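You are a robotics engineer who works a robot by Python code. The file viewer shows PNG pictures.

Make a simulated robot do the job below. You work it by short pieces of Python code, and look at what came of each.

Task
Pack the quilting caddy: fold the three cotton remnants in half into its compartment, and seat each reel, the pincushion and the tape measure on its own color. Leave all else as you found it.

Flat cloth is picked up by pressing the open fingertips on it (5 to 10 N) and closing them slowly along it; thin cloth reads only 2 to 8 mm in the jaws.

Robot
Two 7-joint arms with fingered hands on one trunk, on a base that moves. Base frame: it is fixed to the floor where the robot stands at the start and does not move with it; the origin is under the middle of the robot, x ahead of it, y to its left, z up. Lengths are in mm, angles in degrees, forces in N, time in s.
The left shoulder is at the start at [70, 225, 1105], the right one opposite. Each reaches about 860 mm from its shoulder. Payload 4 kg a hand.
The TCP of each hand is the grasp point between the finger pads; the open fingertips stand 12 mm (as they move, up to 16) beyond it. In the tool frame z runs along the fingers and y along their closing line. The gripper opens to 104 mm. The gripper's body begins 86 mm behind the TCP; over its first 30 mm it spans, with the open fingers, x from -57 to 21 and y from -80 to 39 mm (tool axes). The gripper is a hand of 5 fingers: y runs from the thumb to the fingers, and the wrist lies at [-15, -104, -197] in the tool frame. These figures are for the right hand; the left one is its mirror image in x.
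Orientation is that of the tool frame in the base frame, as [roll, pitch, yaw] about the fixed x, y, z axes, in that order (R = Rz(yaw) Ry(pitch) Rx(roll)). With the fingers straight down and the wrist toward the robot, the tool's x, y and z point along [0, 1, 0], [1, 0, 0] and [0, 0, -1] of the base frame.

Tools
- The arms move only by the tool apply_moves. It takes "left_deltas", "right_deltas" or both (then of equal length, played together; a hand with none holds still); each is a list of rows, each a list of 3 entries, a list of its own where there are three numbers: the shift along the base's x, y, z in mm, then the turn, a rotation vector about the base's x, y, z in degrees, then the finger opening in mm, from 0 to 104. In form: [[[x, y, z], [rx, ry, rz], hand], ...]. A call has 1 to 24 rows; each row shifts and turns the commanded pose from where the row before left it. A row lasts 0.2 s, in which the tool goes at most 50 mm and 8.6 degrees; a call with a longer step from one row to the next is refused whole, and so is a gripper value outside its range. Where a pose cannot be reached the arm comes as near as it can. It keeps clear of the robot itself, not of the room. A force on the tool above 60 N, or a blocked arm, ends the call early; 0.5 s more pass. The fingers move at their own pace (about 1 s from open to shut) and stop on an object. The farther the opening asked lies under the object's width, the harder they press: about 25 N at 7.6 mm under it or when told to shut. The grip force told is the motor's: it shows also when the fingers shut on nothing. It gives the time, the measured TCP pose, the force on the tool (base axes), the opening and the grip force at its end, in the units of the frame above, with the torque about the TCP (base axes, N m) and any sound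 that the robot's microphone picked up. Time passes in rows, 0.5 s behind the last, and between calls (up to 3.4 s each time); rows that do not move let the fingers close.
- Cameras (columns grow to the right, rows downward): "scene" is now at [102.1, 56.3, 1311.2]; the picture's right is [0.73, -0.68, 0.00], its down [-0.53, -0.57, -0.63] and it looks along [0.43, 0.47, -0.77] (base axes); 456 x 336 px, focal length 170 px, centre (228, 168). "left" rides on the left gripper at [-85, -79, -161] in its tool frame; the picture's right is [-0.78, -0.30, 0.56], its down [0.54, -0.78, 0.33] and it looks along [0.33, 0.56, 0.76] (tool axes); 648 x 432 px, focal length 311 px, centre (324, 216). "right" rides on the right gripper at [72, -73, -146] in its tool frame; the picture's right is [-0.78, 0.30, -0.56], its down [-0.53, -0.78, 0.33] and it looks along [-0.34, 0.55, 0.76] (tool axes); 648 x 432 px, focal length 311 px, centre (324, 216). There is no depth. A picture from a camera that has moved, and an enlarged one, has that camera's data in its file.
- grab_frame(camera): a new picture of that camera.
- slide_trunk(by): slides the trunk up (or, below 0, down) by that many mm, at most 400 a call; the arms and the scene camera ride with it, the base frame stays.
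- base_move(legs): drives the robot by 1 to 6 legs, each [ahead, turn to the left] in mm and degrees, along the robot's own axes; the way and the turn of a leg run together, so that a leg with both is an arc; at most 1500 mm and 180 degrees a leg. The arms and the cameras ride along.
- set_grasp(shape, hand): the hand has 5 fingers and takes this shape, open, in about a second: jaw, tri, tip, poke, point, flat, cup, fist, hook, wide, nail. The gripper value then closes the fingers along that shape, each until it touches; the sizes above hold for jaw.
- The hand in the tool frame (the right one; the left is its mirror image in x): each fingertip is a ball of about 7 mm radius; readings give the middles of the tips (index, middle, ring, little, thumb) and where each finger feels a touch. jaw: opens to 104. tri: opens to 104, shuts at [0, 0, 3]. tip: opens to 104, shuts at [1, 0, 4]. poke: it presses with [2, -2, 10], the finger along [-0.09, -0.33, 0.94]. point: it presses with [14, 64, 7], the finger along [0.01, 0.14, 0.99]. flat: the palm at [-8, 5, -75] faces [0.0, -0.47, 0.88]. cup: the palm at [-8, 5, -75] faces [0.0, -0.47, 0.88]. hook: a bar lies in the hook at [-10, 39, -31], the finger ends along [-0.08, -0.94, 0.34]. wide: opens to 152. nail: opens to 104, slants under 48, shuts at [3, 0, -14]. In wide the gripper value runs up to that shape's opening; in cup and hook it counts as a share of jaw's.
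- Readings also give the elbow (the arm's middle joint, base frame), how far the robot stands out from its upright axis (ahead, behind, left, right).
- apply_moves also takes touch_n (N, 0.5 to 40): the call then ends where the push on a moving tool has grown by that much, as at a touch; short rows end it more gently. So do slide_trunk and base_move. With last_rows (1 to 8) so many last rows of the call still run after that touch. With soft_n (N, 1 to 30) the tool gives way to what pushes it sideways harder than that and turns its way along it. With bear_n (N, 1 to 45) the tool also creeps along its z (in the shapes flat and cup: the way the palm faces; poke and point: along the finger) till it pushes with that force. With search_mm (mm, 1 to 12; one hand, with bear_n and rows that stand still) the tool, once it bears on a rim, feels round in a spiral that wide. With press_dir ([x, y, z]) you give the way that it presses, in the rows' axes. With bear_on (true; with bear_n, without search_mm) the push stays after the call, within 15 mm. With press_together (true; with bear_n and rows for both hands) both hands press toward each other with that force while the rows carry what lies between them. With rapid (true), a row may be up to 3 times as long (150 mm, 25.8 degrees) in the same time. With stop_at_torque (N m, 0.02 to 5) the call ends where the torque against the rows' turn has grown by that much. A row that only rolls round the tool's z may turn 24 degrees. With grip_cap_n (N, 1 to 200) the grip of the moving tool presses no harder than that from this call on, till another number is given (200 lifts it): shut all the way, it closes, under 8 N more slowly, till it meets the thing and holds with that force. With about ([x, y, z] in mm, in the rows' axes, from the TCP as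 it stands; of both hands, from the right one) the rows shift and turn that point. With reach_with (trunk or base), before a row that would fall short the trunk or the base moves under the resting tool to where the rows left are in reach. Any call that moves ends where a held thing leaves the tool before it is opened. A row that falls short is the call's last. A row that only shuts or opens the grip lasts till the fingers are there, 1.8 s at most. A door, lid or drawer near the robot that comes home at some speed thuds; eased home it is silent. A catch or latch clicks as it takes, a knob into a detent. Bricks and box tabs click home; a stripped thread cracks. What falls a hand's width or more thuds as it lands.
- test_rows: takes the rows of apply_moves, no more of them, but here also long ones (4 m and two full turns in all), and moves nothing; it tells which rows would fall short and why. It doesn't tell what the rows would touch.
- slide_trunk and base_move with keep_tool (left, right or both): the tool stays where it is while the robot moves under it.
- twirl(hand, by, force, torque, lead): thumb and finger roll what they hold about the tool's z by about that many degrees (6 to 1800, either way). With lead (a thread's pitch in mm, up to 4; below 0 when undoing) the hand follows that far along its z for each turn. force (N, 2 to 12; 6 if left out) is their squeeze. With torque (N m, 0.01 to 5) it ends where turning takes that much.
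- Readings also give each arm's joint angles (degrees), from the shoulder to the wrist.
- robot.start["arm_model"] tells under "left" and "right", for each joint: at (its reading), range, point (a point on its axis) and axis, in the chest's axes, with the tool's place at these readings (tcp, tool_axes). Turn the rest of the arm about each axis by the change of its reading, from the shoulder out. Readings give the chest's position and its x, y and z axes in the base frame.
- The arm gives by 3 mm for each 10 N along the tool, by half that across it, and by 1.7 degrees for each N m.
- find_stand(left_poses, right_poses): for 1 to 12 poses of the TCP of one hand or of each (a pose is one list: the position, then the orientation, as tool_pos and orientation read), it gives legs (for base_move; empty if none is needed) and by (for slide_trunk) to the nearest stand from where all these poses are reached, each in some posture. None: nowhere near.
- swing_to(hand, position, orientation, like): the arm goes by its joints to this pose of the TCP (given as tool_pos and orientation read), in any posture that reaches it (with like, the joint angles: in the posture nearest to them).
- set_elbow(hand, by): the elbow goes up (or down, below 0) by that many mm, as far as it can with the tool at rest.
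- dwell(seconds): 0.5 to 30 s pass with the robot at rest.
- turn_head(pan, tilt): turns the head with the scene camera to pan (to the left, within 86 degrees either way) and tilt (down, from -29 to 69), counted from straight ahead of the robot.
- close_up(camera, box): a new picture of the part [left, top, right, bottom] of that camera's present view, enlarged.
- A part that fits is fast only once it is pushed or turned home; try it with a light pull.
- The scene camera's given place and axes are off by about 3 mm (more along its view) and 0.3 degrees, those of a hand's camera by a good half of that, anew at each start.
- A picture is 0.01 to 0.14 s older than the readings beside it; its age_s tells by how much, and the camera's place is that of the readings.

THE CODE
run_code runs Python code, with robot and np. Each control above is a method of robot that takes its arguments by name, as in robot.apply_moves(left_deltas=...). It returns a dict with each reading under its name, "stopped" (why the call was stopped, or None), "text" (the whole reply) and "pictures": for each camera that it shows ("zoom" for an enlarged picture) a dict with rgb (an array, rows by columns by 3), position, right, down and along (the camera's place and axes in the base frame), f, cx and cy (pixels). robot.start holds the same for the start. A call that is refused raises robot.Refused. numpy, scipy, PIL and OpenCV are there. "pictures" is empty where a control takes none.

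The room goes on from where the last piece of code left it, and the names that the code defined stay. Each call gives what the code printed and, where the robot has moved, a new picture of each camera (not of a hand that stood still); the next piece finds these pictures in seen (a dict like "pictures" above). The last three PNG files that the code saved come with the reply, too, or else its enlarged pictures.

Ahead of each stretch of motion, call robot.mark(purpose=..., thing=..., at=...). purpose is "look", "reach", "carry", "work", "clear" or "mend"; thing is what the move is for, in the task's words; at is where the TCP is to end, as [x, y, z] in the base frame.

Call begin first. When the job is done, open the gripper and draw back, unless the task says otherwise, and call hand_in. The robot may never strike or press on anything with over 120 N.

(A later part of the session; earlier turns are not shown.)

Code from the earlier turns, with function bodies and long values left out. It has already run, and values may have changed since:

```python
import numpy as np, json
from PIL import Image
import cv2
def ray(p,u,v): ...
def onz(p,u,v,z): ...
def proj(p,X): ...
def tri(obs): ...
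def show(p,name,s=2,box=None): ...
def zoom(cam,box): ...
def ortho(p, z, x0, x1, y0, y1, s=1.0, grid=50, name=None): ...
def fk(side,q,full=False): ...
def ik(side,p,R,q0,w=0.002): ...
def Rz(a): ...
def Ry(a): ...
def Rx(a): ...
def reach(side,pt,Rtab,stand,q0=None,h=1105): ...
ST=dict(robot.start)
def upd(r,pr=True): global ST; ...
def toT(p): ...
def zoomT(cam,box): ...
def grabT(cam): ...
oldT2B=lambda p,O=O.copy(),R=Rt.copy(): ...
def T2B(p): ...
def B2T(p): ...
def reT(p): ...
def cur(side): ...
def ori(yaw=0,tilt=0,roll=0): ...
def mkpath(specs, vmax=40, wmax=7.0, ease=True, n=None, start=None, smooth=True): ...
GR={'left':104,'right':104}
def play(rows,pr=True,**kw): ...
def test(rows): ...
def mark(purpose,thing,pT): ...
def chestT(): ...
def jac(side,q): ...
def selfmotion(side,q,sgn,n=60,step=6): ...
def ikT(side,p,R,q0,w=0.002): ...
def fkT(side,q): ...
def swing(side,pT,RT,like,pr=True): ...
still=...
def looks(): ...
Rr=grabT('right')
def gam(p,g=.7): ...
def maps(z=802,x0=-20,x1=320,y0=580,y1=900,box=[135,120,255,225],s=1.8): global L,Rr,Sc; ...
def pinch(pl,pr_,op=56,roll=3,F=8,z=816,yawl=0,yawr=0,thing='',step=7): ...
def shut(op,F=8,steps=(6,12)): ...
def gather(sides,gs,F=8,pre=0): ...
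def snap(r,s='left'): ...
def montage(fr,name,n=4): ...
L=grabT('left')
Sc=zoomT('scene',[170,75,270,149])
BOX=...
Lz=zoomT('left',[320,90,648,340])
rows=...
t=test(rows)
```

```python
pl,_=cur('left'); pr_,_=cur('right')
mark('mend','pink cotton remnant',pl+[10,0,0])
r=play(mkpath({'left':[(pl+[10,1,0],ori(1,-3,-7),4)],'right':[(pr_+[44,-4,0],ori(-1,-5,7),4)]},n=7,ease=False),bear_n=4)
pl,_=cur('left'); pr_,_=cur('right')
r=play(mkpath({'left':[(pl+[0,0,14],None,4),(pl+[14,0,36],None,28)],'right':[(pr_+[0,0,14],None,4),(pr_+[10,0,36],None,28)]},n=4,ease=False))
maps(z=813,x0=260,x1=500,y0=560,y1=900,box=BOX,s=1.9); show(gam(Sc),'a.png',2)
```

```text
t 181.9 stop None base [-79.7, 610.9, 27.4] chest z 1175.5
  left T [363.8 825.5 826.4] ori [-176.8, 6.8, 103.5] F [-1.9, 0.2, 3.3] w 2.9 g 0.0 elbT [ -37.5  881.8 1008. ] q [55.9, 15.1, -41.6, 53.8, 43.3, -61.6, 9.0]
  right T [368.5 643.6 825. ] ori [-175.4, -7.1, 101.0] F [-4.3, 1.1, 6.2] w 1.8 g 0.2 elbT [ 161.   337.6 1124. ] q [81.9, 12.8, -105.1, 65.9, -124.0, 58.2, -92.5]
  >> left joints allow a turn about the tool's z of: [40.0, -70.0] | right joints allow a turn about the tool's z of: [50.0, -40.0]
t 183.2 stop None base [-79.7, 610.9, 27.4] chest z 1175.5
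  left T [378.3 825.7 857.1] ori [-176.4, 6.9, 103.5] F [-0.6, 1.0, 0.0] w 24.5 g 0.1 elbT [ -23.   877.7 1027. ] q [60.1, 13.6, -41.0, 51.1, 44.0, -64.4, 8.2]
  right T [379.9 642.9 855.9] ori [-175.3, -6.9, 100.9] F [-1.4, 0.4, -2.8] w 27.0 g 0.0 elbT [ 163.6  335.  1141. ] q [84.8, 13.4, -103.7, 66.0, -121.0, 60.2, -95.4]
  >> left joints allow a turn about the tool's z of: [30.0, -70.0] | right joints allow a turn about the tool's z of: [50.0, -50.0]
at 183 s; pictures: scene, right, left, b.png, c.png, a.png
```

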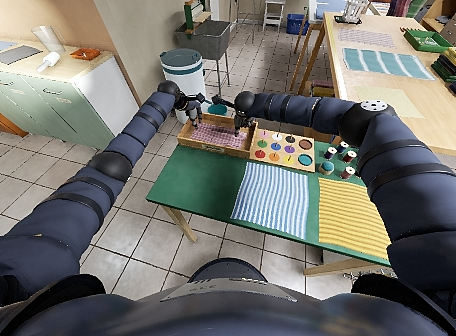

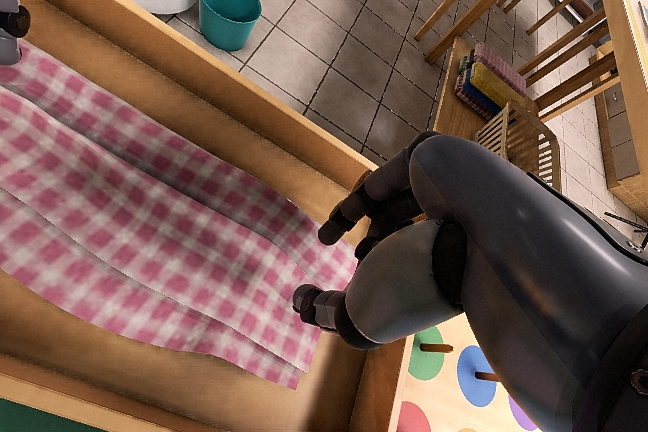

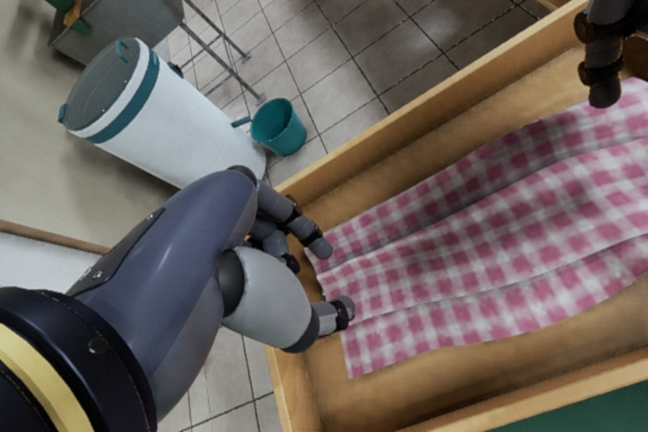

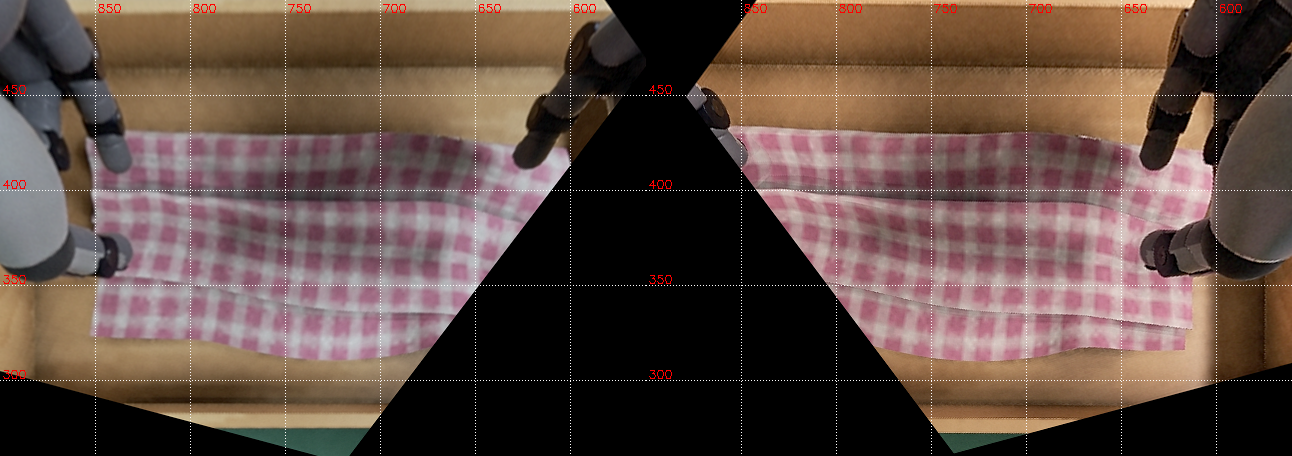

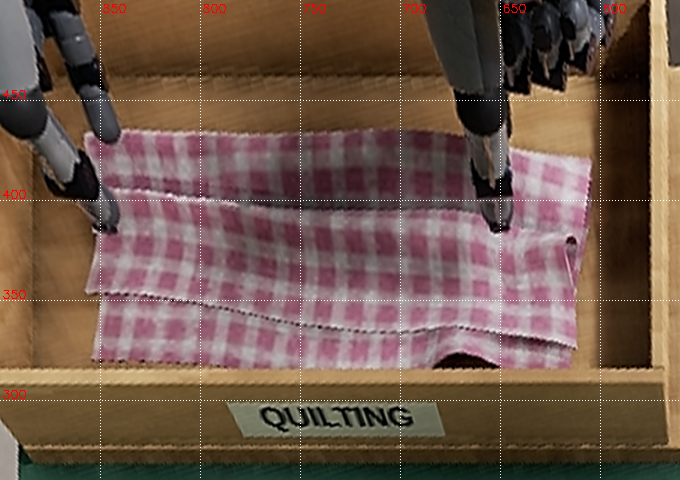

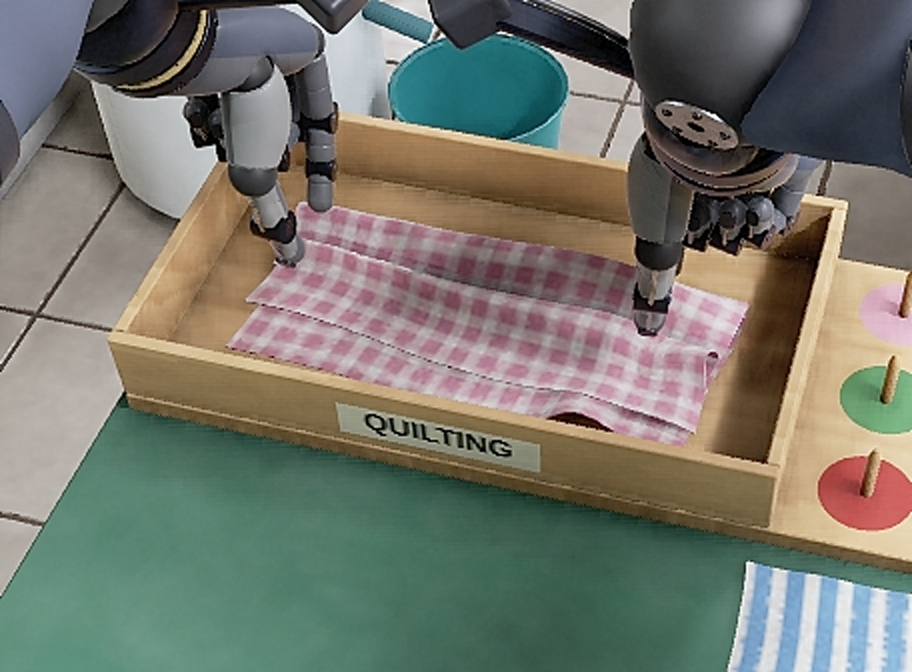

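```python
mark('work','pink cotton remnant',(372,822,825))
r=play(mkpath({'left':[((384,820,828),ori(0,-1.5,-7),26)],'right':[((371,640,828),ori(0,-1,7),36)]},n=4),pr=False)
r=play({'left_deltas':still(4,26),'right_deltas':still(4,36)},bear_n=5)
pl,_=cur('left'); pr_,_=cur('right')
r=play(mkpath({'left':[(pl+[-12,0,0],None,62)],'right':[(pr_+[-1,0,0],None,66)]},n=6,ease=False),bear_n=5)
print(r['left_fingertips'],r['right_fingertips'])
maps(z=813,x0=260,x1=500,y0=560,y1=900,box=BOX,s=1.9); show(gam(Sc),'a.png',2)
```

```text
>> left joints allow a turn about the tool's z of: [30.0, -70.0] | right joints allow a turn about the tool's z of: [60.0, -40.0]
t 185.8 stop None base [-79.7, 610.9, 27.4] chest z 1175.6
  left T [384.8 819.2 825.4] ori [-178.8, 6.8, 102.7] F [-0.1, 0.5, 3.0] w 24.5 g 0.0 elbT [ -25.4  866.9 1015. ] q [57.9, 12.0, -41.0, 47.6, 43.1, -57.8, 6.1]
  right T [371.9 640.7 825.4] ori [-179.0, -7.2, 102.2] F [0.1, 0.4, 4.8] w 35.6 g 0.1 elbT [ 161.5  330.3 1126. ] q [82.1, 14.0, -106.4, 69.1, -129.3, 57.6, -88.4]
  >> left_mean force: [0.21, 0.96, 1.27] | right_mean force: [-0.38, 0.51, 2.39] | left joints allow a turn about the tool's z of: [30.0, -70.0] | right joints allow a turn about the tool's z of: [60.0, -40.0]
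t 187.6 stop None base [-79.6, 610.9, 27.4] chest z 1175.5
  left T [373.2 818.8 825. ] ori [-179.4, 7.1, 102.6] F [1.7, 0.4, 4.6] w 59.0 g 18.8 elbT [ -37.4  877.7 1004. ] q [55.2, 14.3, -40.8, 53.6, 42.6, -58.7, 8.1]
  right T [371.  641.1 825. ] ori [-179.0, -7.3, 102.2] F [-0.1, 0.8, 4.4] w 72.4 g 15.6 elbT [ 161.5  330.3 1125. ] q [82.1, 14.0, -106.5, 69.2, -129.4, 57.6, -88.2]
  >> left joints allow a turn about the tool's z of: [40.0, -70.0] | right joints allow a turn about the tool's z of: [60.0, -40.0]
[[0.0, 37.6, 4.6], [9.4, -3.2, -49.0], [25.3, -7.5, -56.0], [36.4, -7.7, -62.0], [0.0, -30.1, 2.6]] [[-0.4, 44.0, 2.4], [-9.5, -3.5, -48.6], [-25.2, -6.9, -55.9], [-36.6, -7.8, -61.3], [0.2, -40.5, 3.2]]
at 189 s; pictures: scene, right, left, b.png, c.png, a.png
```

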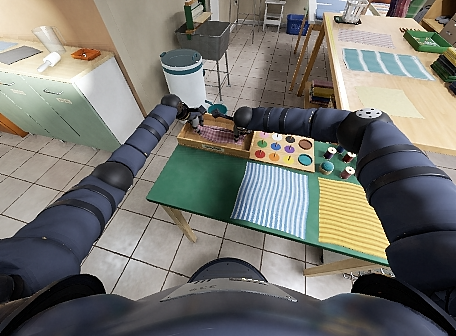

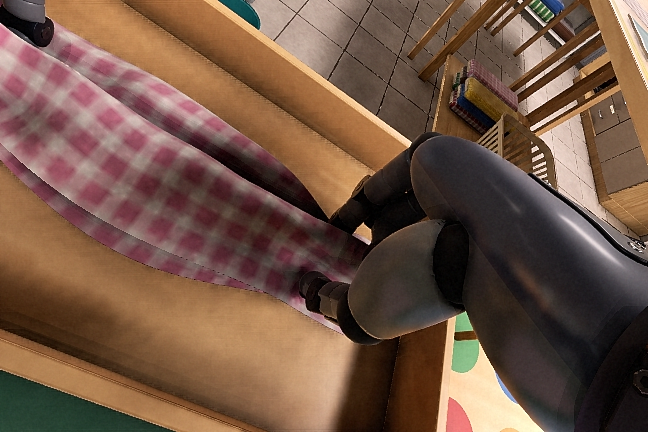

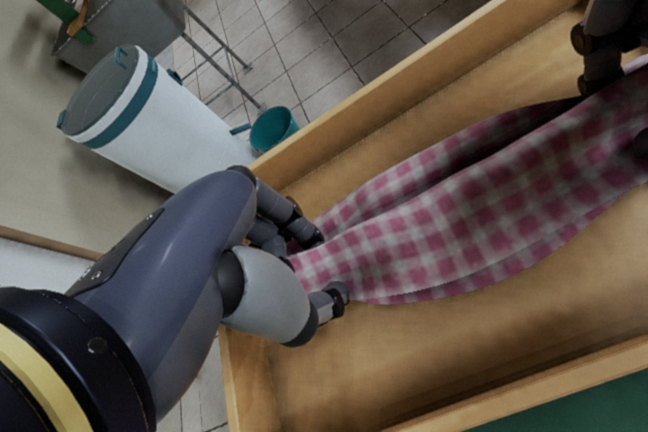

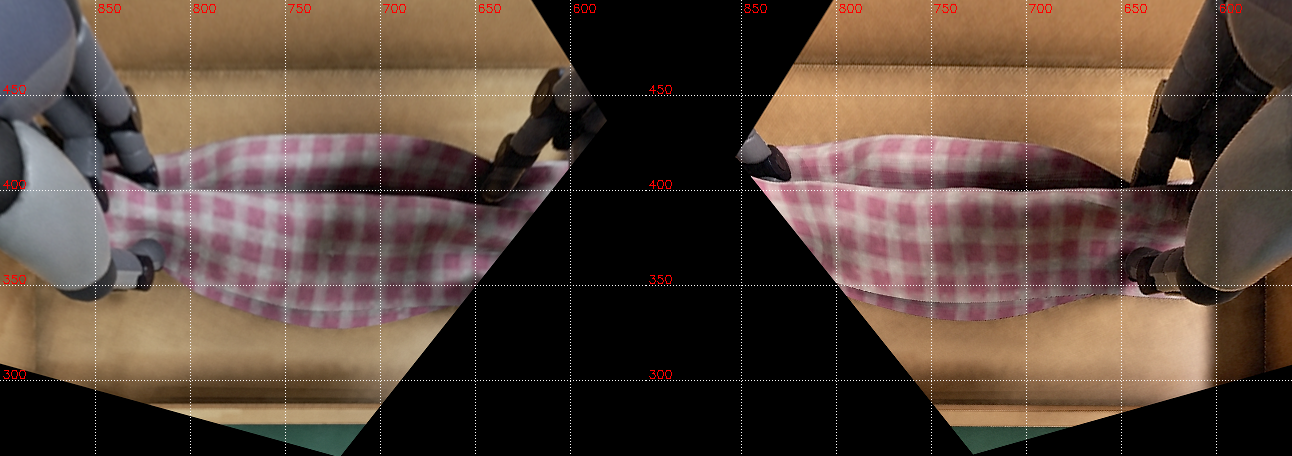

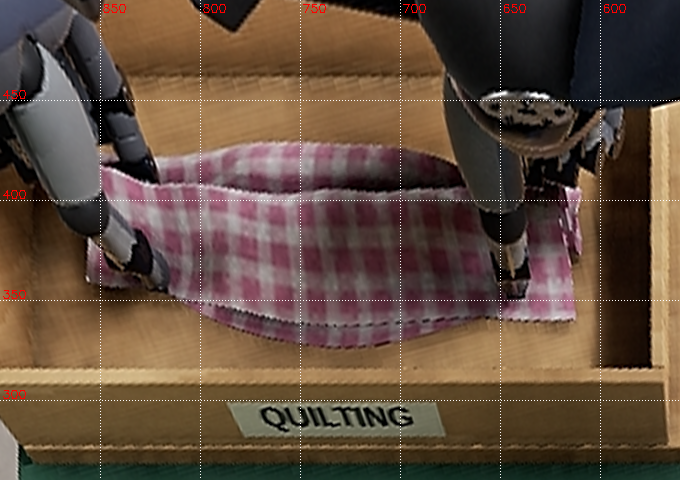

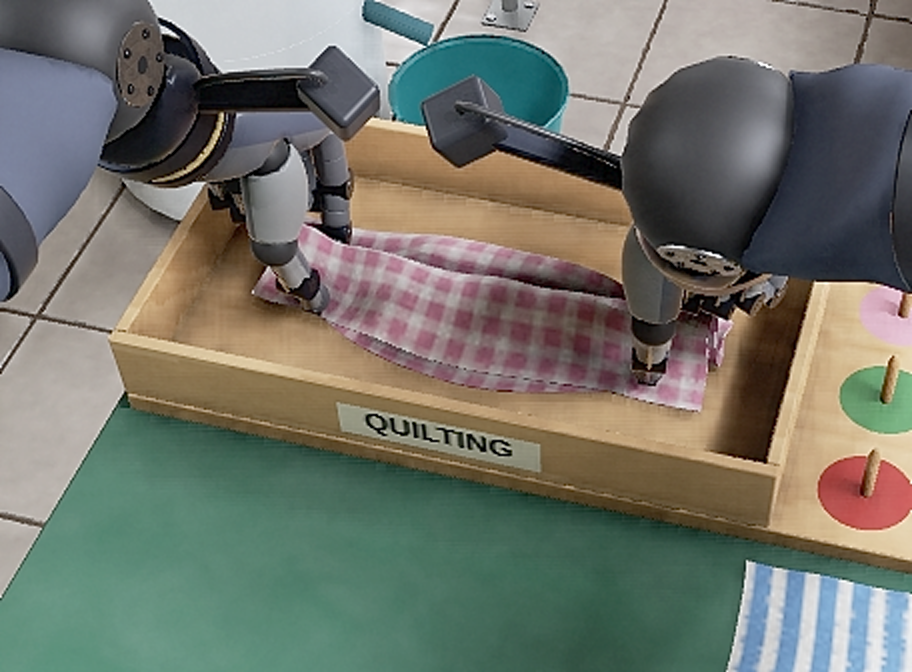

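```python
pl,_=cur('left'); pr_,_=cur('right')
mark('mend','pink cotton remnant',pl+[0,0,60])
r=play(mkpath({'left':[(pl+[0,0,3],None,76),(pl+[0,0,60],None,76)],'right':[(pr_+[0,0,3],None,80),(pr_+[0,0,60],None,80)]},n=5,ease=False))
maps(z=813,x0=260,x1=500,y0=560,y1=900,box=BOX,s=1.9); show(gam(Sc),'a.png',2)
```

```text
t 190.1 stop None base [-79.7, 610.9, 27.4] chest z 1175.5
  left T [372.2 819.6 879.1] ori [-178.5, 7.0, 102.7] F [0.2, 0.4, -1.5] w 76.3 g 0.0 elbT [ -32.3  886.9 1021. ] q [58.6, 15.6, -39.8, 58.8, 42.9, -66.8, 10.7]
  right T [370.2 641.  881.4] ori [-178.6, -7.1, 102.2] F [-0.5, 1.3, -3.6] w 80.6 g 0.1 elbT [ 165.4  320.3 1157. ] q [87.6, 16.1, -104.2, 74.0, -124.7, 62.5, -90.6]
  >> left joints allow a turn about the tool's z of: [40.0, -80.0] | right joints allow a turn about the tool's z of: [70.0, -50.0]
at 190 s; pictures: scene, right, left, b.png, c.png, a.png
```

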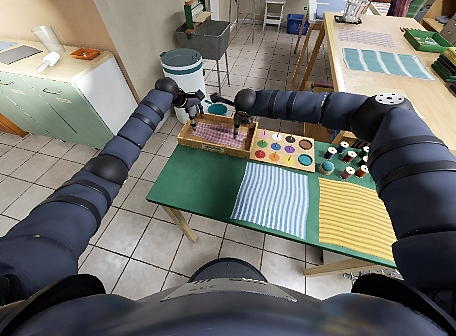

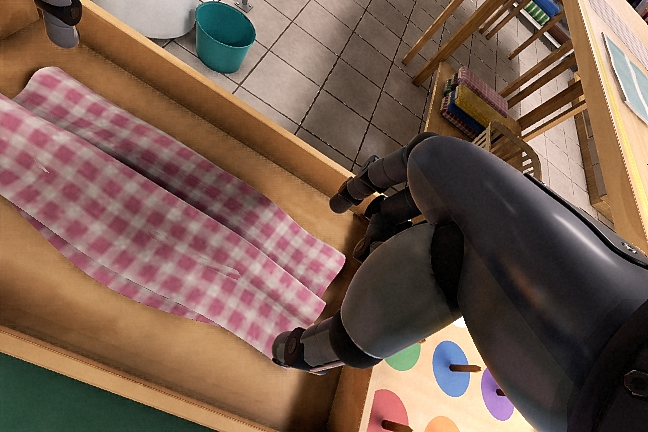

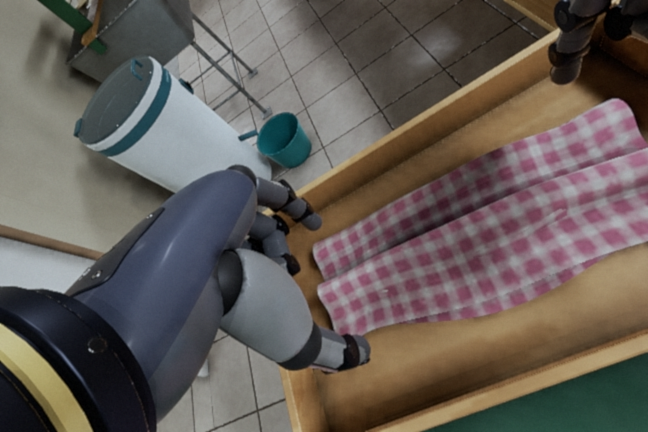

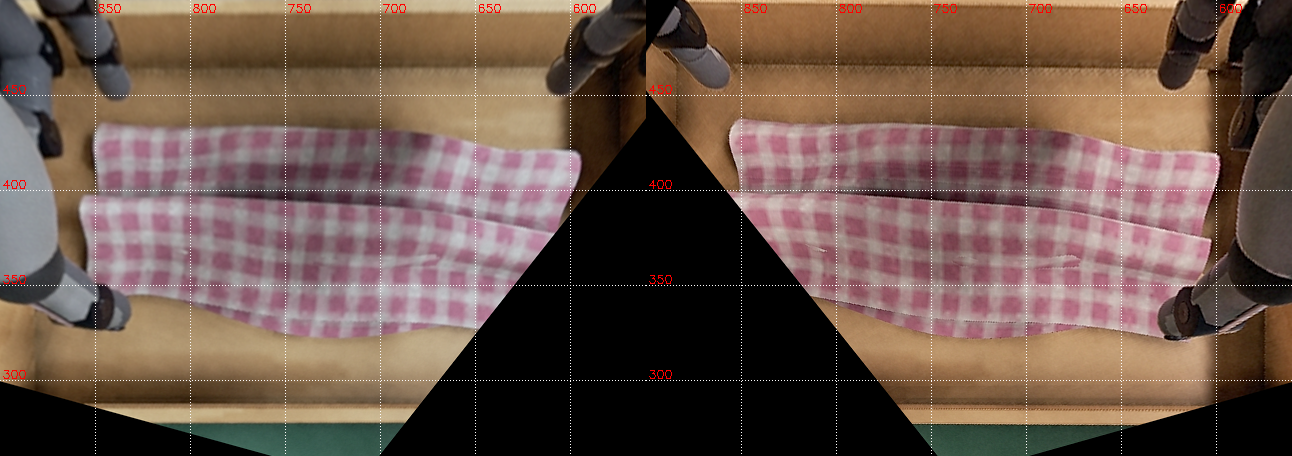

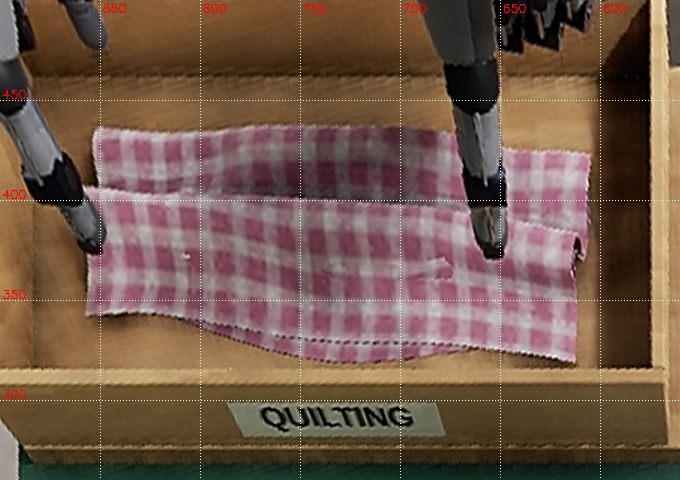

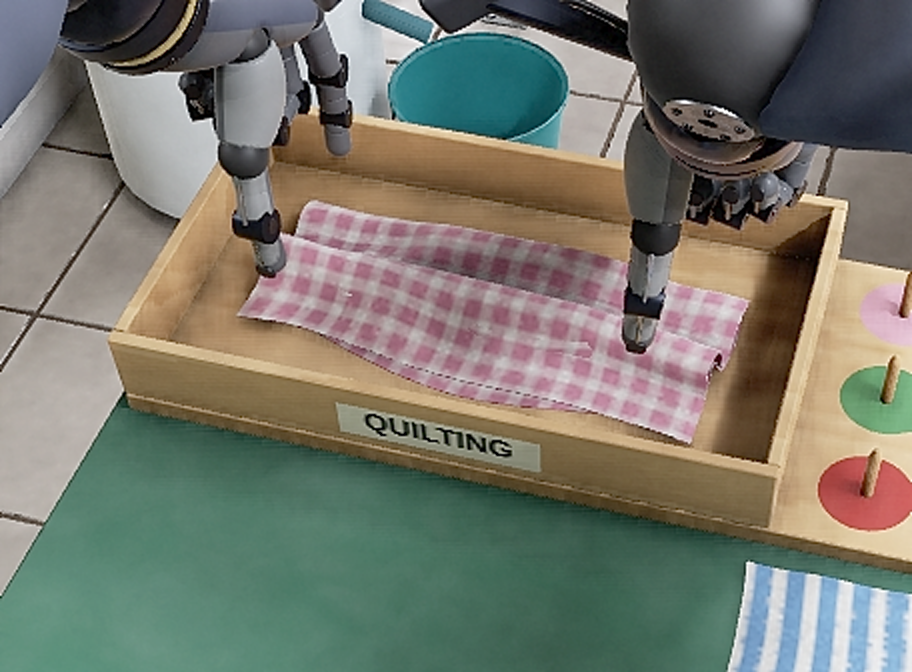

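```python
mark('work','pink cotton remnant',(382,818,825))
r=play(mkpath({'left':[((382,818,860),ori(0,0,-7),38),((382,818,828),None,38)],'right':[((369,642,860),ori(0,0,7),42),((369,642,828),None,42)]},n=6),pr=False)
r=play({'left_deltas':still(4,38),'right_deltas':still(4,42)},bear_n=5)
dz=[-.2,-.2,-.1,-.1,0.1,5,14,22,18]
gl=[46,54,62,70,76,82,88,94,100]; gr=[49,56,63,70,76,82,88,94,100]
r=play({'left_deltas':[[[0,0,z],[0,0,0],g] for z,g in zip(dz,gl)],'right_deltas':[[[0,0,z],[0,0,0],g] for z,g in zip(dz,gr)]},grip_cap_n=2)
maps(z=813,x0=260,x1=500,y0=560,y1=900,box=BOX,s=1.9); show(gam(Sc),'a.png',2)
```

```text
>> left joints allow a turn about the tool's z of: [30.0, -70.0] | right joints allow a turn about the tool's z of: [60.0, -40.0]
t 193.2 stop None base [-79.7, 610.9, 27.4] chest z 1175.6
  left T [381.5 817.3 825. ] ori [179.9, 7.1, 102.0] F [-1.3, 1.3, 5.9] w 39.2 g 0.0 elbT [ -31.8  870.4 1007. ] q [56.0, 12.8, -39.9, 50.6, 42.4, -57.4, 6.1]
  right T [368.6 642.8 825.5] ori [-179.9, -7.0, 101.9] F [-0.6, 0.3, 5.3] w 42.5 g 0.1 elbT [ 160.9  332.5 1126. ] q [82.2, 13.7, -106.8, 70.0, -130.8, 58.5, -86.3]
  >> left_mean force: [-0.37, 0.99, 2.16] | right_mean force: [-1.28, 0.83, 3.2] | left joints allow a turn about the tool's z of: [30.0, -70.0] | right joints allow a turn about the tool's z of: [60.0, -40.0]
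t 197.4 stop None base [-79.7, 610.9, 27.4] chest z 1175.5
  left T [381.4 817.2 878.8] ori [-180.0, 7.1, 102.1] F [0.7, 0.5, -1.8] w 97.9 g 0.1 elbT [ -28.5  880.9 1021. ] q [58.8, 14.4, -38.8, 56.7, 42.3, -64.8, 9.0]
  right T [368.3 642.4 880.3] ori [-180.0, -7.0, 101.9] F [-0.9, 1.1, -2.7] w 95.4 g 0.0 elbT [ 165.6  321.3 1157. ] q [87.5, 15.8, -104.7, 75.0, -126.8, 63.1, -88.2]
  >> left joints allow a turn about the tool's z of: [40.0, -80.0] | right joints allow a turn about the tool's z of: [70.0, -50.0]
at 197 s; pictures: scene, right, left, b.png, c.png, a.png
```

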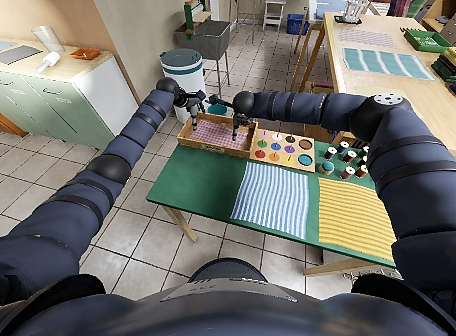

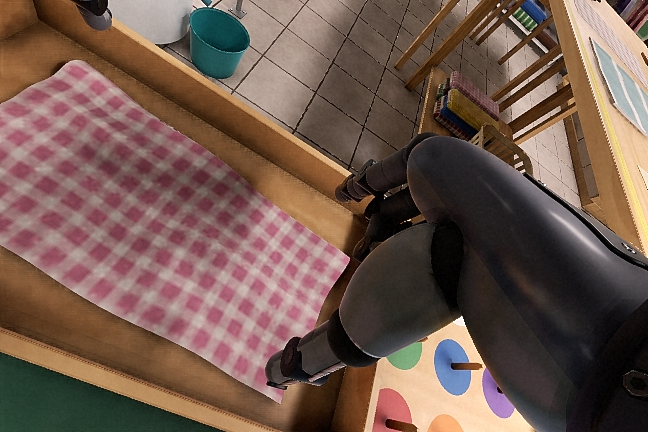

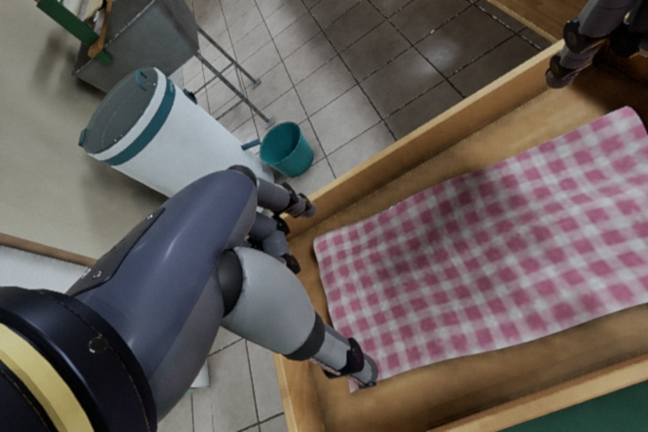

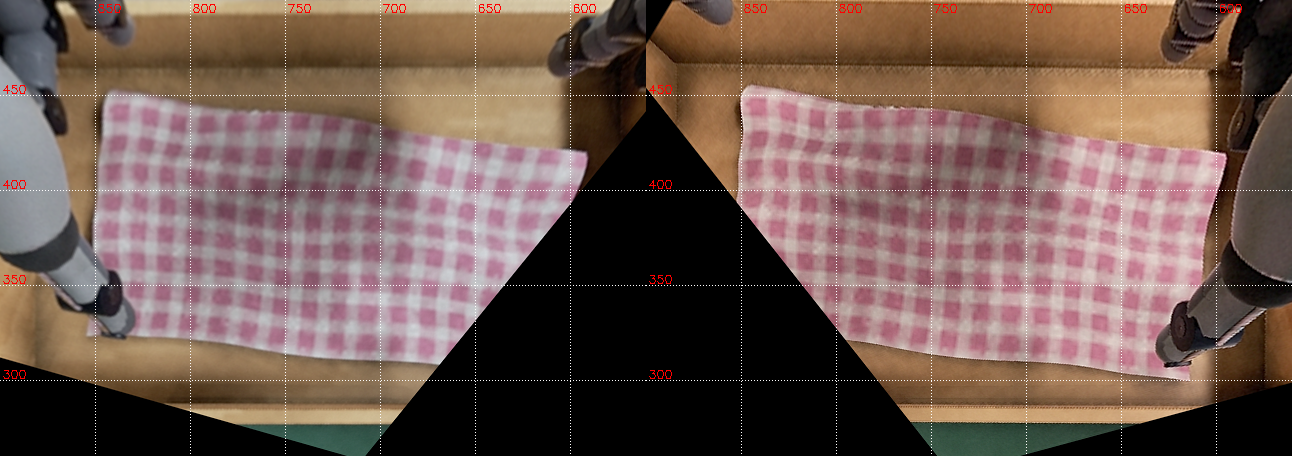

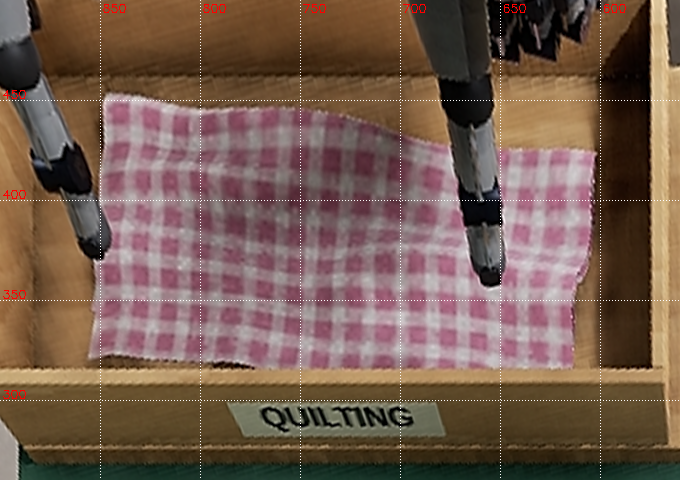

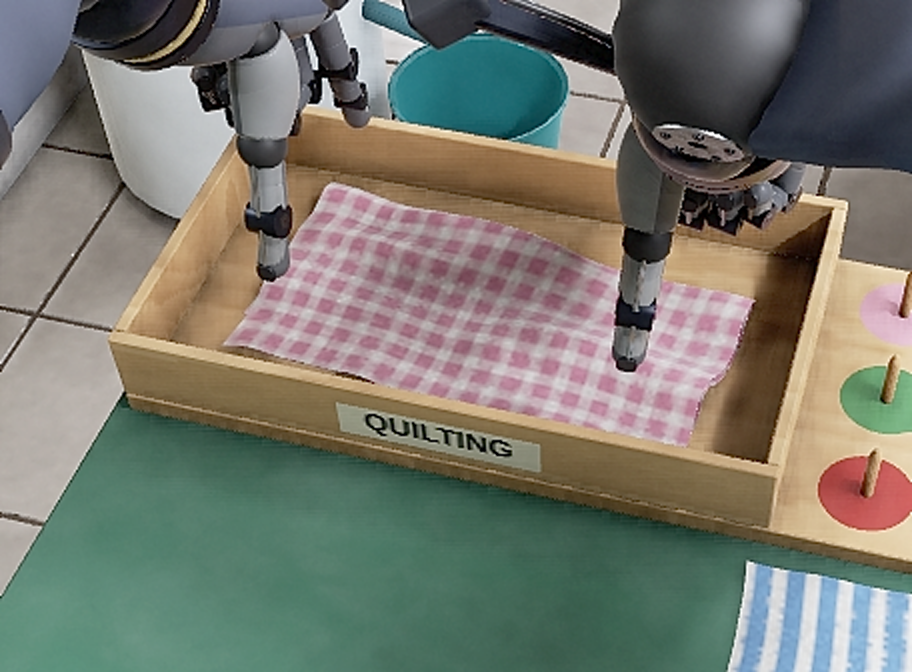

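```python
a=zoom('scene',[184,116,214,146]); b=zoom('scene',[232,126,258,152])
Image.fromarray(np.hstack([cv2.resize(gam(x),None,fx=1.4,fy=1.4,interpolation=cv2.INTER_CUBIC) for x in (a,b)])).save('a.png')
a=zoom('left',[290,215,450,400]); b=zoom('right',[215,230,375,420])
Image.fromarray(np.hstack([gam(a),gam(b)])).save('b.png')
ortho(zoomT('scene',[225,155,325,250]),801,-20,300,290,610,2.5,50,'c.png')
```

```text
at 197 s; pictures: a.png, b.png, c.png
```

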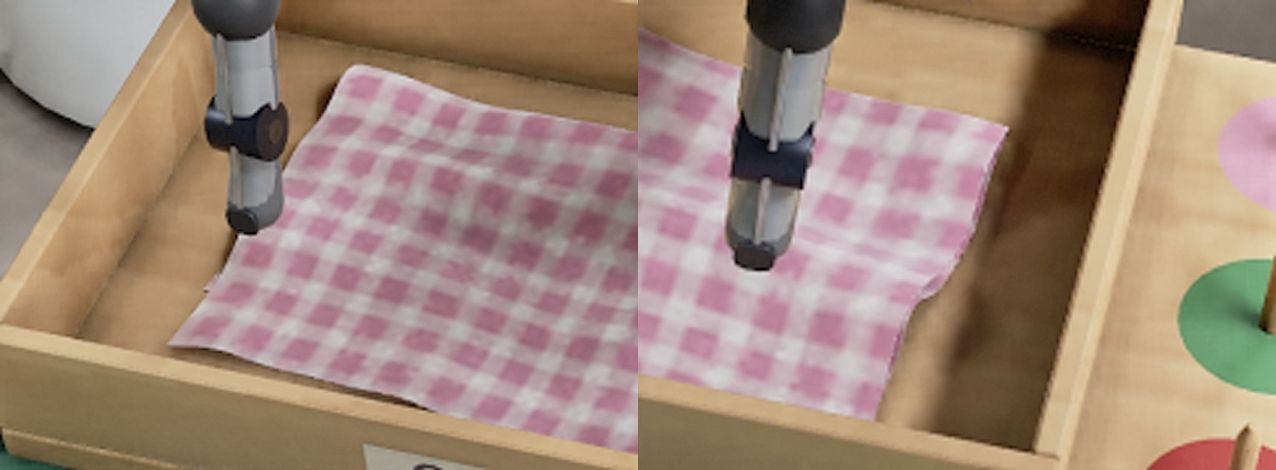

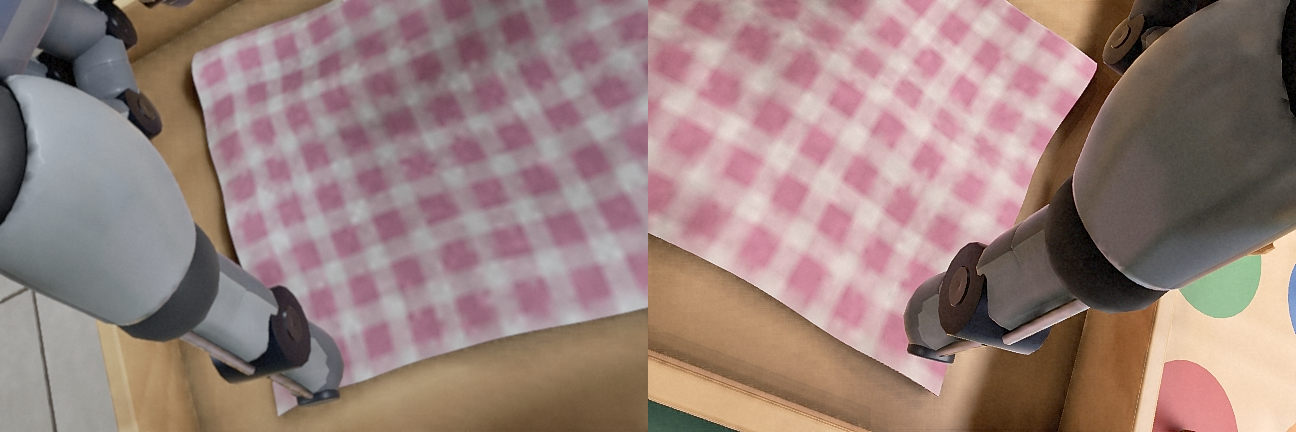

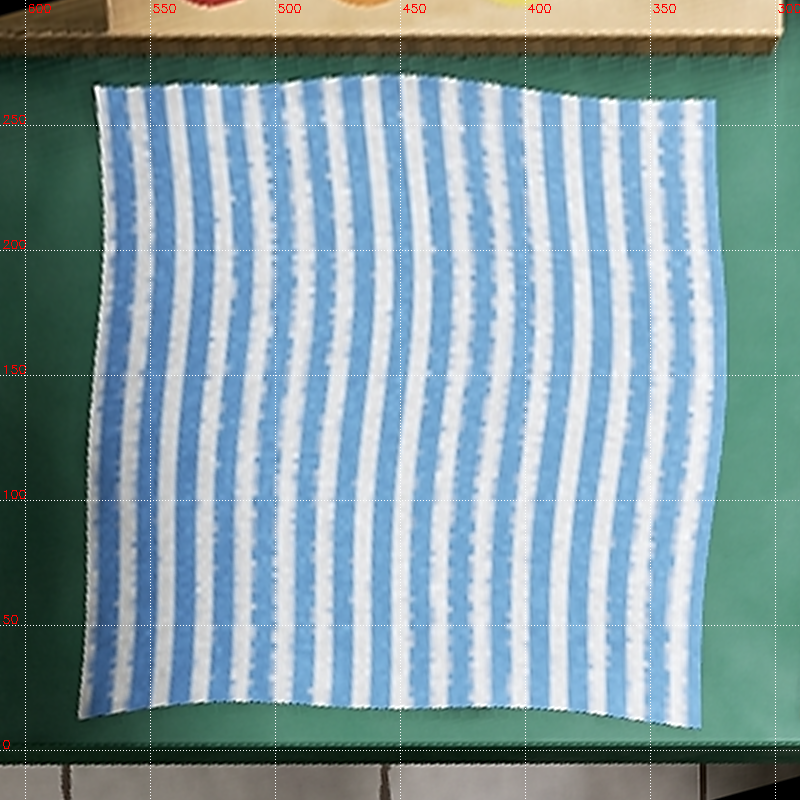

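```python
mark('reach','blue cotton remnant',(142.5,548,816))
GR['left']=GR['right']=100
rows=mkpath({'left':[((330,770,915),None,90),((190,600,900),None,66),((142.5,548,850),ori(-1,0,-6),54)],'right':[((320,575,915),None,90),((185,398,900),None,66),((137.5,346,850),ori(-1,0,6),54)]},vmax=42)
t=test(rows); print(t)
rows2=mkpath({'left':[((142,548,812),None,54),((150,548,990),None,0),((440,830,985),ori(0,10,-6),0),((320,830,840),None,0)],'right':[((137,346,812),None,54),((145,346,990),None,0),((440,628,985),ori(0,10,6),0),((320,628,840),None,0)]},vmax=48)
print(test({k:rows[k]+mkpath({'left':[((142,548,812),None,54),((150,548,990),None,0),((440,830,985),ori(0,10,-6),0),((320,830,840),None,0)],'right':[((137,346,812),None,54),((145,346,990),None,0),((440,628,985),ori(0,10,6),0),((320,628,840),None,0)]},vmax=48,start={'left':(np.array([142.5,548,850]),ori(-1,0,-6)),'right':(np.array([137.5,346,850]),ori(-1,0,6))})[k] for k in rows}))
```

```text
every row is in reach
left fingertips at the last pose, as now bent (base frame): [[393.0, 756.0, 847.0], [330.0, 758.0, 896.0], [324.0, 774.0, 903.0], [321.0, 785.0, 908.0], [280.0, 734.0, 848.0]]
right fingertips at the last pose, as now bent (base frame): [[430.0, 559.0, 847.0], [374.0, 533.0, 896.0], [374.0, 516.0, 903.0], [375.0, 505.0, 908.0], [318.0, 537.0, 848.0]]
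right hand would fall short: row 7, 8, 9, 10, 11 (row 7: joint 4, 5 at its end (1 is at the shoulder); short by 21.0 mm and 0.0 degrees; another posture of the arm reaches the last pose; with reach_with the robot looks for a place from which the rows are in reach)
left fingertips at the last pose, as now bent (base frame): [[506.0, 1070.0, 847.0], [436.0, 1070.0, 885.0], [429.0, 1085.0, 890.0], [424.0, 1096.0, 896.0], [395.0, 1047.0, 828.0]]
right fingertips at the last pose, as now bent (base frame): [[548.0, 874.0, 847.0], [485.0, 846.0, 884.0], [484.0, 829.0, 891.0], [485.0, 817.0, 896.0], [438.0, 850.0, 828.0]]
at 197 s; pictures: scene
```

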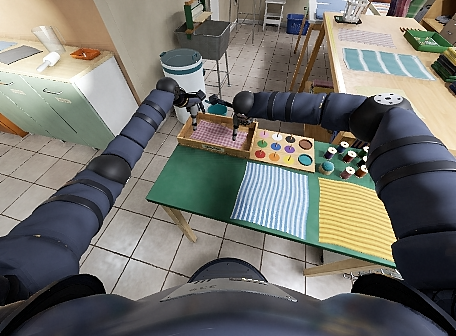

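```python
st={'left':(np.array([142.5,548,850]),ori(-1,0,-6)),'right':(np.array([137.5,346,850]),ori(-1,0,6))}
r2=mkpath({'left':[((142,548,812),None,54),((146,555,870),None,0),((175,650,950),None,0),((260,790,1000),ori(0,5,-6),0),((440,830,985),ori(0,10,-6),0),((320,830,840),None,0)],
           'right':[((137,346,812),None,54),((142,353,870),None,0),((173,448,950),None,0),((260,588,1000),ori(0,5,6),0),((440,628,985),ori(0,10,6),0),((320,628,840),None,0)]},vmax=48,start=st)
t=test({k:rows[k]+r2[k] for k in rows}); print(t)
if t.startswith('every'):
    r=play(rows,grip_cap_n=200)
    maps(z=801,x0=-20,x1=320,y0=290,y1=610,box=[215,140,335,250])
```

```text
right hand would fall short: row 8, 9 (row 8: joint 4 at its end (1 is at the shoulder); short by 32.0 mm and 0.0 degrees; another posture of the arm reaches the last pose; with reach_with the robot looks for a place from which the rows are in reach)
left fingertips at the last pose, as now bent (base frame): [[506.0, 1070.0, 847.0], [436.0, 1070.0, 885.0], [429.0, 1085.0, 890.0], [424.0, 1096.0, 896.0], [395.0, 1047.0, 828.0]]
right fingertips at the last pose, as now bent (base frame): [[548.0, 874.0, 847.0], [485.0, 846.0, 884.0], [484.0, 829.0, 891.0], [485.0, 817.0, 895.0], [438.0, 850.0, 828.0]]
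at 197 s; pictures: scene
```

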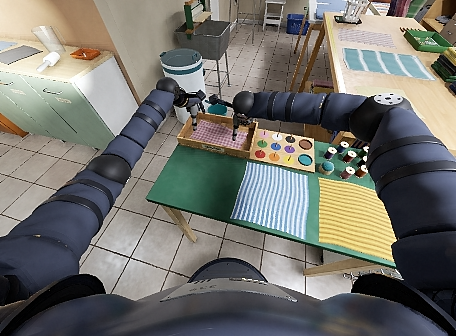

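```python
for q4 in (130,138,144):
    pts=fk('right',[80,15,-100,q4,-130,80,-60],True)[2]; print(q4,np.linalg.norm(pts[5]-pts[1]))
pc,Rc=chestT(); sh=pc+Rc@np.array([70,-225,0]); print(sh)
for p,R in [((137,346,812),ori(-1,0,6)),((142,353,870),ori(-1,0,6)),((173,448,950),ori(-1,0,6)),((150,400,870),ori(-1,-8,6)),((175,480,930),ori(-1,-8,6))]:
    print(p,np.linalg.norm(np.array(p)+R@np.array([-15,-104,-197])-sh))
r2=mkpath({'left':[((142,548,812),None,54),((150,570,860),ori(-1,-7,-6),0),((180,680,930),ori(-1,-8,-6),0),((250,790,995),ori(0,0,-6),0),((440,830,985),ori(0,10,-6),0),((320,830,840),None,0)],
           'right':[((137,346,812),None,54),((146,368,860),ori(-1,-7,6),0),((178,478,930),ori(-1,-8,6),0),((250,588,995),ori(0,0,6),0),((440,628,985),ori(0,10,6),0),((320,628,840),None,0)]},vmax=48,start=st)
print(test({k:rows[k]+r2[k] for k in rows}))
```

```text
130 307.19541209948534
138 267.29022119384194
144 236.52261225648382
[-164.3  304.6 1175.5]
(137, 346, 812) 259.5561616855124
(142, 353, 870) 230.78527800572496
(173, 448, 950) 259.1733794756694
(150, 400, 870) 264.5823971231781
(175, 480, 930) 300.81452082554074
every row is in reach
left fingertips at the last pose, as now bent (base frame): [[506.0, 1070.0, 847.0], [436.0, 1070.0, 885.0], [429.0, 1085.0, 890.0], [424.0, 1096.0, 896.0], [395.0, 1047.0, 828.0]]
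right fingertips at the last pose, as now bent (base frame): [[548.0, 874.0, 847.0], [485.0, 846.0, 884.0], [484.0, 829.0, 891.0], [485.0, 817.0, 895.0], [438.0, 850.0, 828.0]]
at 197 s; pictures: scene
```

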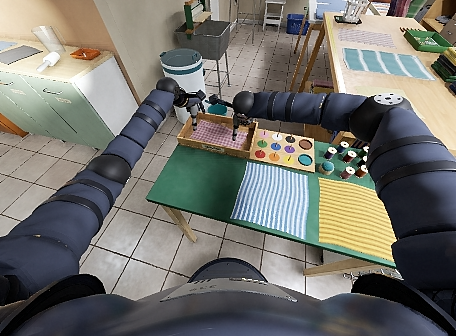

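```python
rows=mkpath({'left':[((330,770,915),None,90),((195,600,890),None,66),((142.5,548,838),ori(-1,0,-6),54)],'right':[((320,575,915),None,90),((190,398,890),None,66),((137.5,346,838),ori(-1,0,6),54)]},vmax=42)
r=play(rows,grip_cap_n=200)
maps(z=801,x0=-20,x1=320,y0=290,y1=610,box=[215,140,335,250])
```

```text
t 200.3 stop None base [-79.7, 610.9, 27.4] chest z 1175.3
  left T [142.7 547.4 837.5] ori [179.9, 6.0, 101.3] F [0.9, -0.2, -2.7] w 53.6 g 0.1 elbT [-114.5  823.8  904. ] q [32.8, 9.5, -61.5, 113.6, 9.2, -91.2, 53.7]
  right T [138.6 346.3 837.8] ori [179.7, -6.0, 101.4] F [-0.1, 1.7, -2.1] w 51.5 g 0.0 elbT [  12.8   25.9 1151. ] q [82.0, 75.5, -120.9, 142.6, -164.0, 69.2, -73.1]
  >> left joints allow a turn about the tool's z of: [230.0, -40.0] | right joints allow a turn about the tool's z of: [290.0, -50.0]
at 200 s; pictures: scene, right, left, b.png, c.png
```

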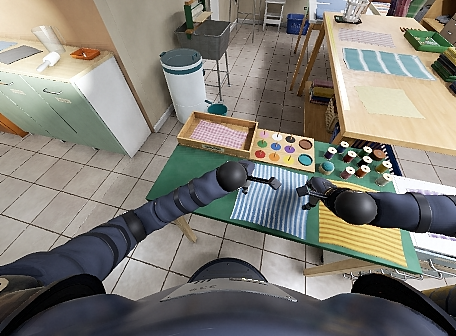

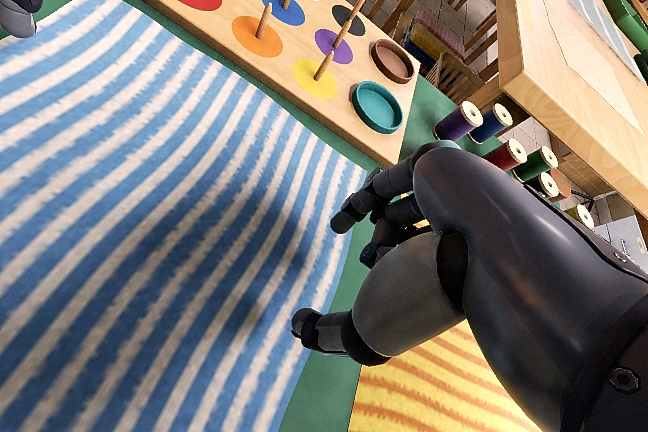

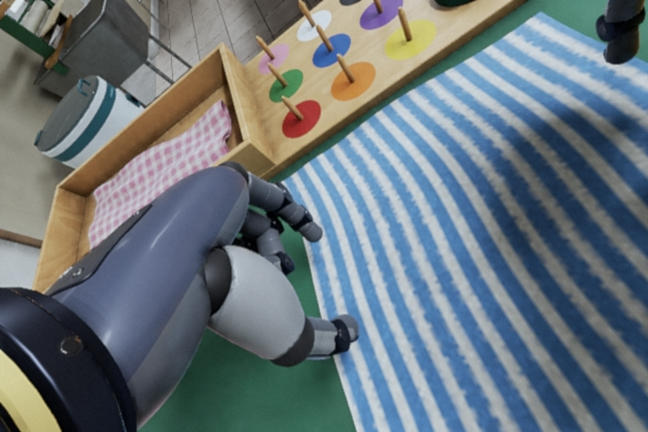

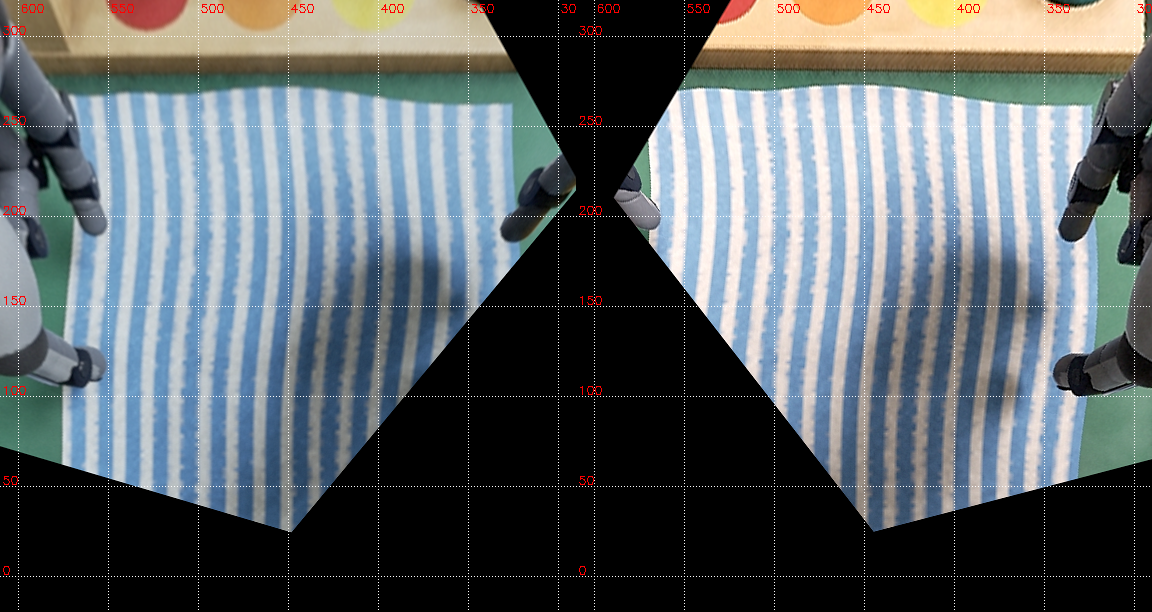

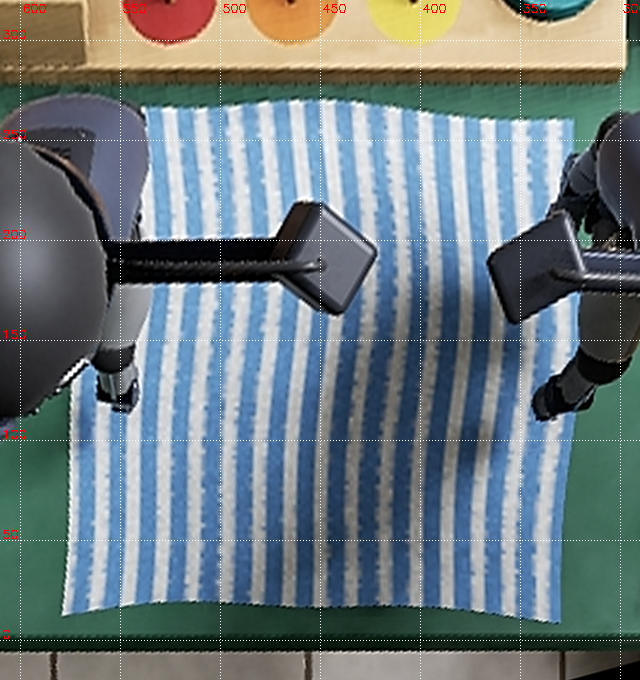

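```python
rows=mkpath({'left':[((142.5,548,815),None,54)],'right':[((137.5,346,815),None,54)]},n=3)
t=test(rows); print(t.split('\n')[0])
if t.startswith('every'):
    r=play(rows,pr=False)
    r=play({'left_deltas':still(4,54),'right_deltas':still(4,54)},bear_n=7)
    print(r['left_fingertips'],r['right_fingertips'])
    mark('work','blue cotton remnant',(142.5,548,812))
    r=gather(['left','right'],[48,42,36,30,24,18,12,6,0,0,0],F=7)
    maps(z=801,x0=-20,x1=320,y0=290,y1=610,box=[215,140,335,250]); looks()
```

```text
right hand would fall short: row 2 (row 2: joint 4, 5 at its end (1 is at the shoulder); short by 11.0 mm and 0.0 degrees; another posture of the arm reaches the last pose; with reach_with the robot looks for a place from which the rows are in reach)
at 200 s; pictures: scene
```

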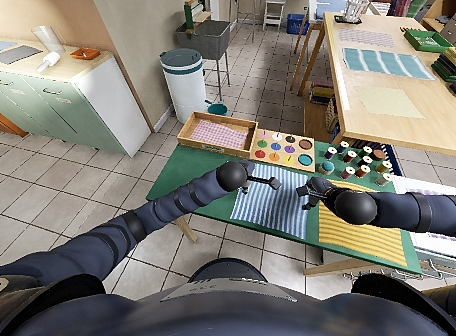

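```python
qR=ST['right_joint angles']; pc,Rc=chestT()
for sg in (1,-1):
    for q in selfmotion('right',qR,sg,30)[::5]: print(sg,q,pc+Rc@fk('right',q,True)[2][3])
for n in (1,2,5):
    print(n,test(mkpath({'left':[((142.5,548,813),None,54)],'right':[((137.5,346,813),None,54)]},n=n,ease=False)).split('\n')[0])
```

```text
1 [  85.9   74.8 -125.2  142.6 -164.1   68.9  -71.8] [  16.4   28.1 1156.4]
1 [ 104.2   69.  -146.1  142.6 -165.4   66.6  -62.9] [  40.7   45.4 1190.8]
1 [ 117.    56.5 -163.4  142.6 -168.3   63.3  -47.4] [  76.8   88.4 1242.8]
1 [ 121.9   39.5 -174.6  142.6 -173.3   60.3  -26.9] [ 110.5  163.5 1293.5]
1 [ 122.4   21.7 -182.5  142.6 -179.6   59.1   -5.1] [ 127.9  257.3 1322.7]
1 [ 120.5    3.8 -189.8  142.6 -186.    60.1   16.8] [ 125.6  357.5 1325.1]
-1 [  78.    76.  -116.6  142.6 -163.9   69.5  -74.3] [   9.3   24.4 1146.4]
-1 [  58.    77.4  -95.   142.6 -163.4   70.9  -79.4] [  -5.9   18.5 1125.1]
-1 [  37.8   76.9  -73.4  142.6 -163.1   72.3  -84.2] [ -20.5   15.1 1104.8]
-1 [  18.    74.3  -51.9  142.6 -162.9   74.   -90. ] [ -38.6   13.8 1079.8]
-1 [   0.1   67.6  -31.1  142.6 -162.9   76.8  -99.2] [ -67.7   18.5 1040.1]
-1 [ -11.7   53.7  -14.2  142.6 -164.    81.3 -114.7] [-115.2   45.1  976.2]
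1 right hand would fall short: row 1 (row 1: joint 4, 5 at its end (1 is at the shoulder); short by 22.0 mm and 0.0 degrees; another posture of the arm reaches the last pose; with reach_with the robot looks for a place from which the rows are in reach)
2 right hand would fall short: row 1, 2 (row 1: joint 4, 5 at its end (1 is at the shoulder); short by 9.0 mm and 0.0 degrees; another posture of the arm reaches the last pose; with reach_with the robot looks for a place from which the rows are in reach)
5 right hand would fall short: row 4 (row 4: joint 5 at its end (1 is at the shoulder); short by 7.0 mm and 1.0 degrees; another posture of the arm reaches the last pose; with reach_with the robot looks for a place from which the rows are in reach)
at 200 s; pictures: scene
```

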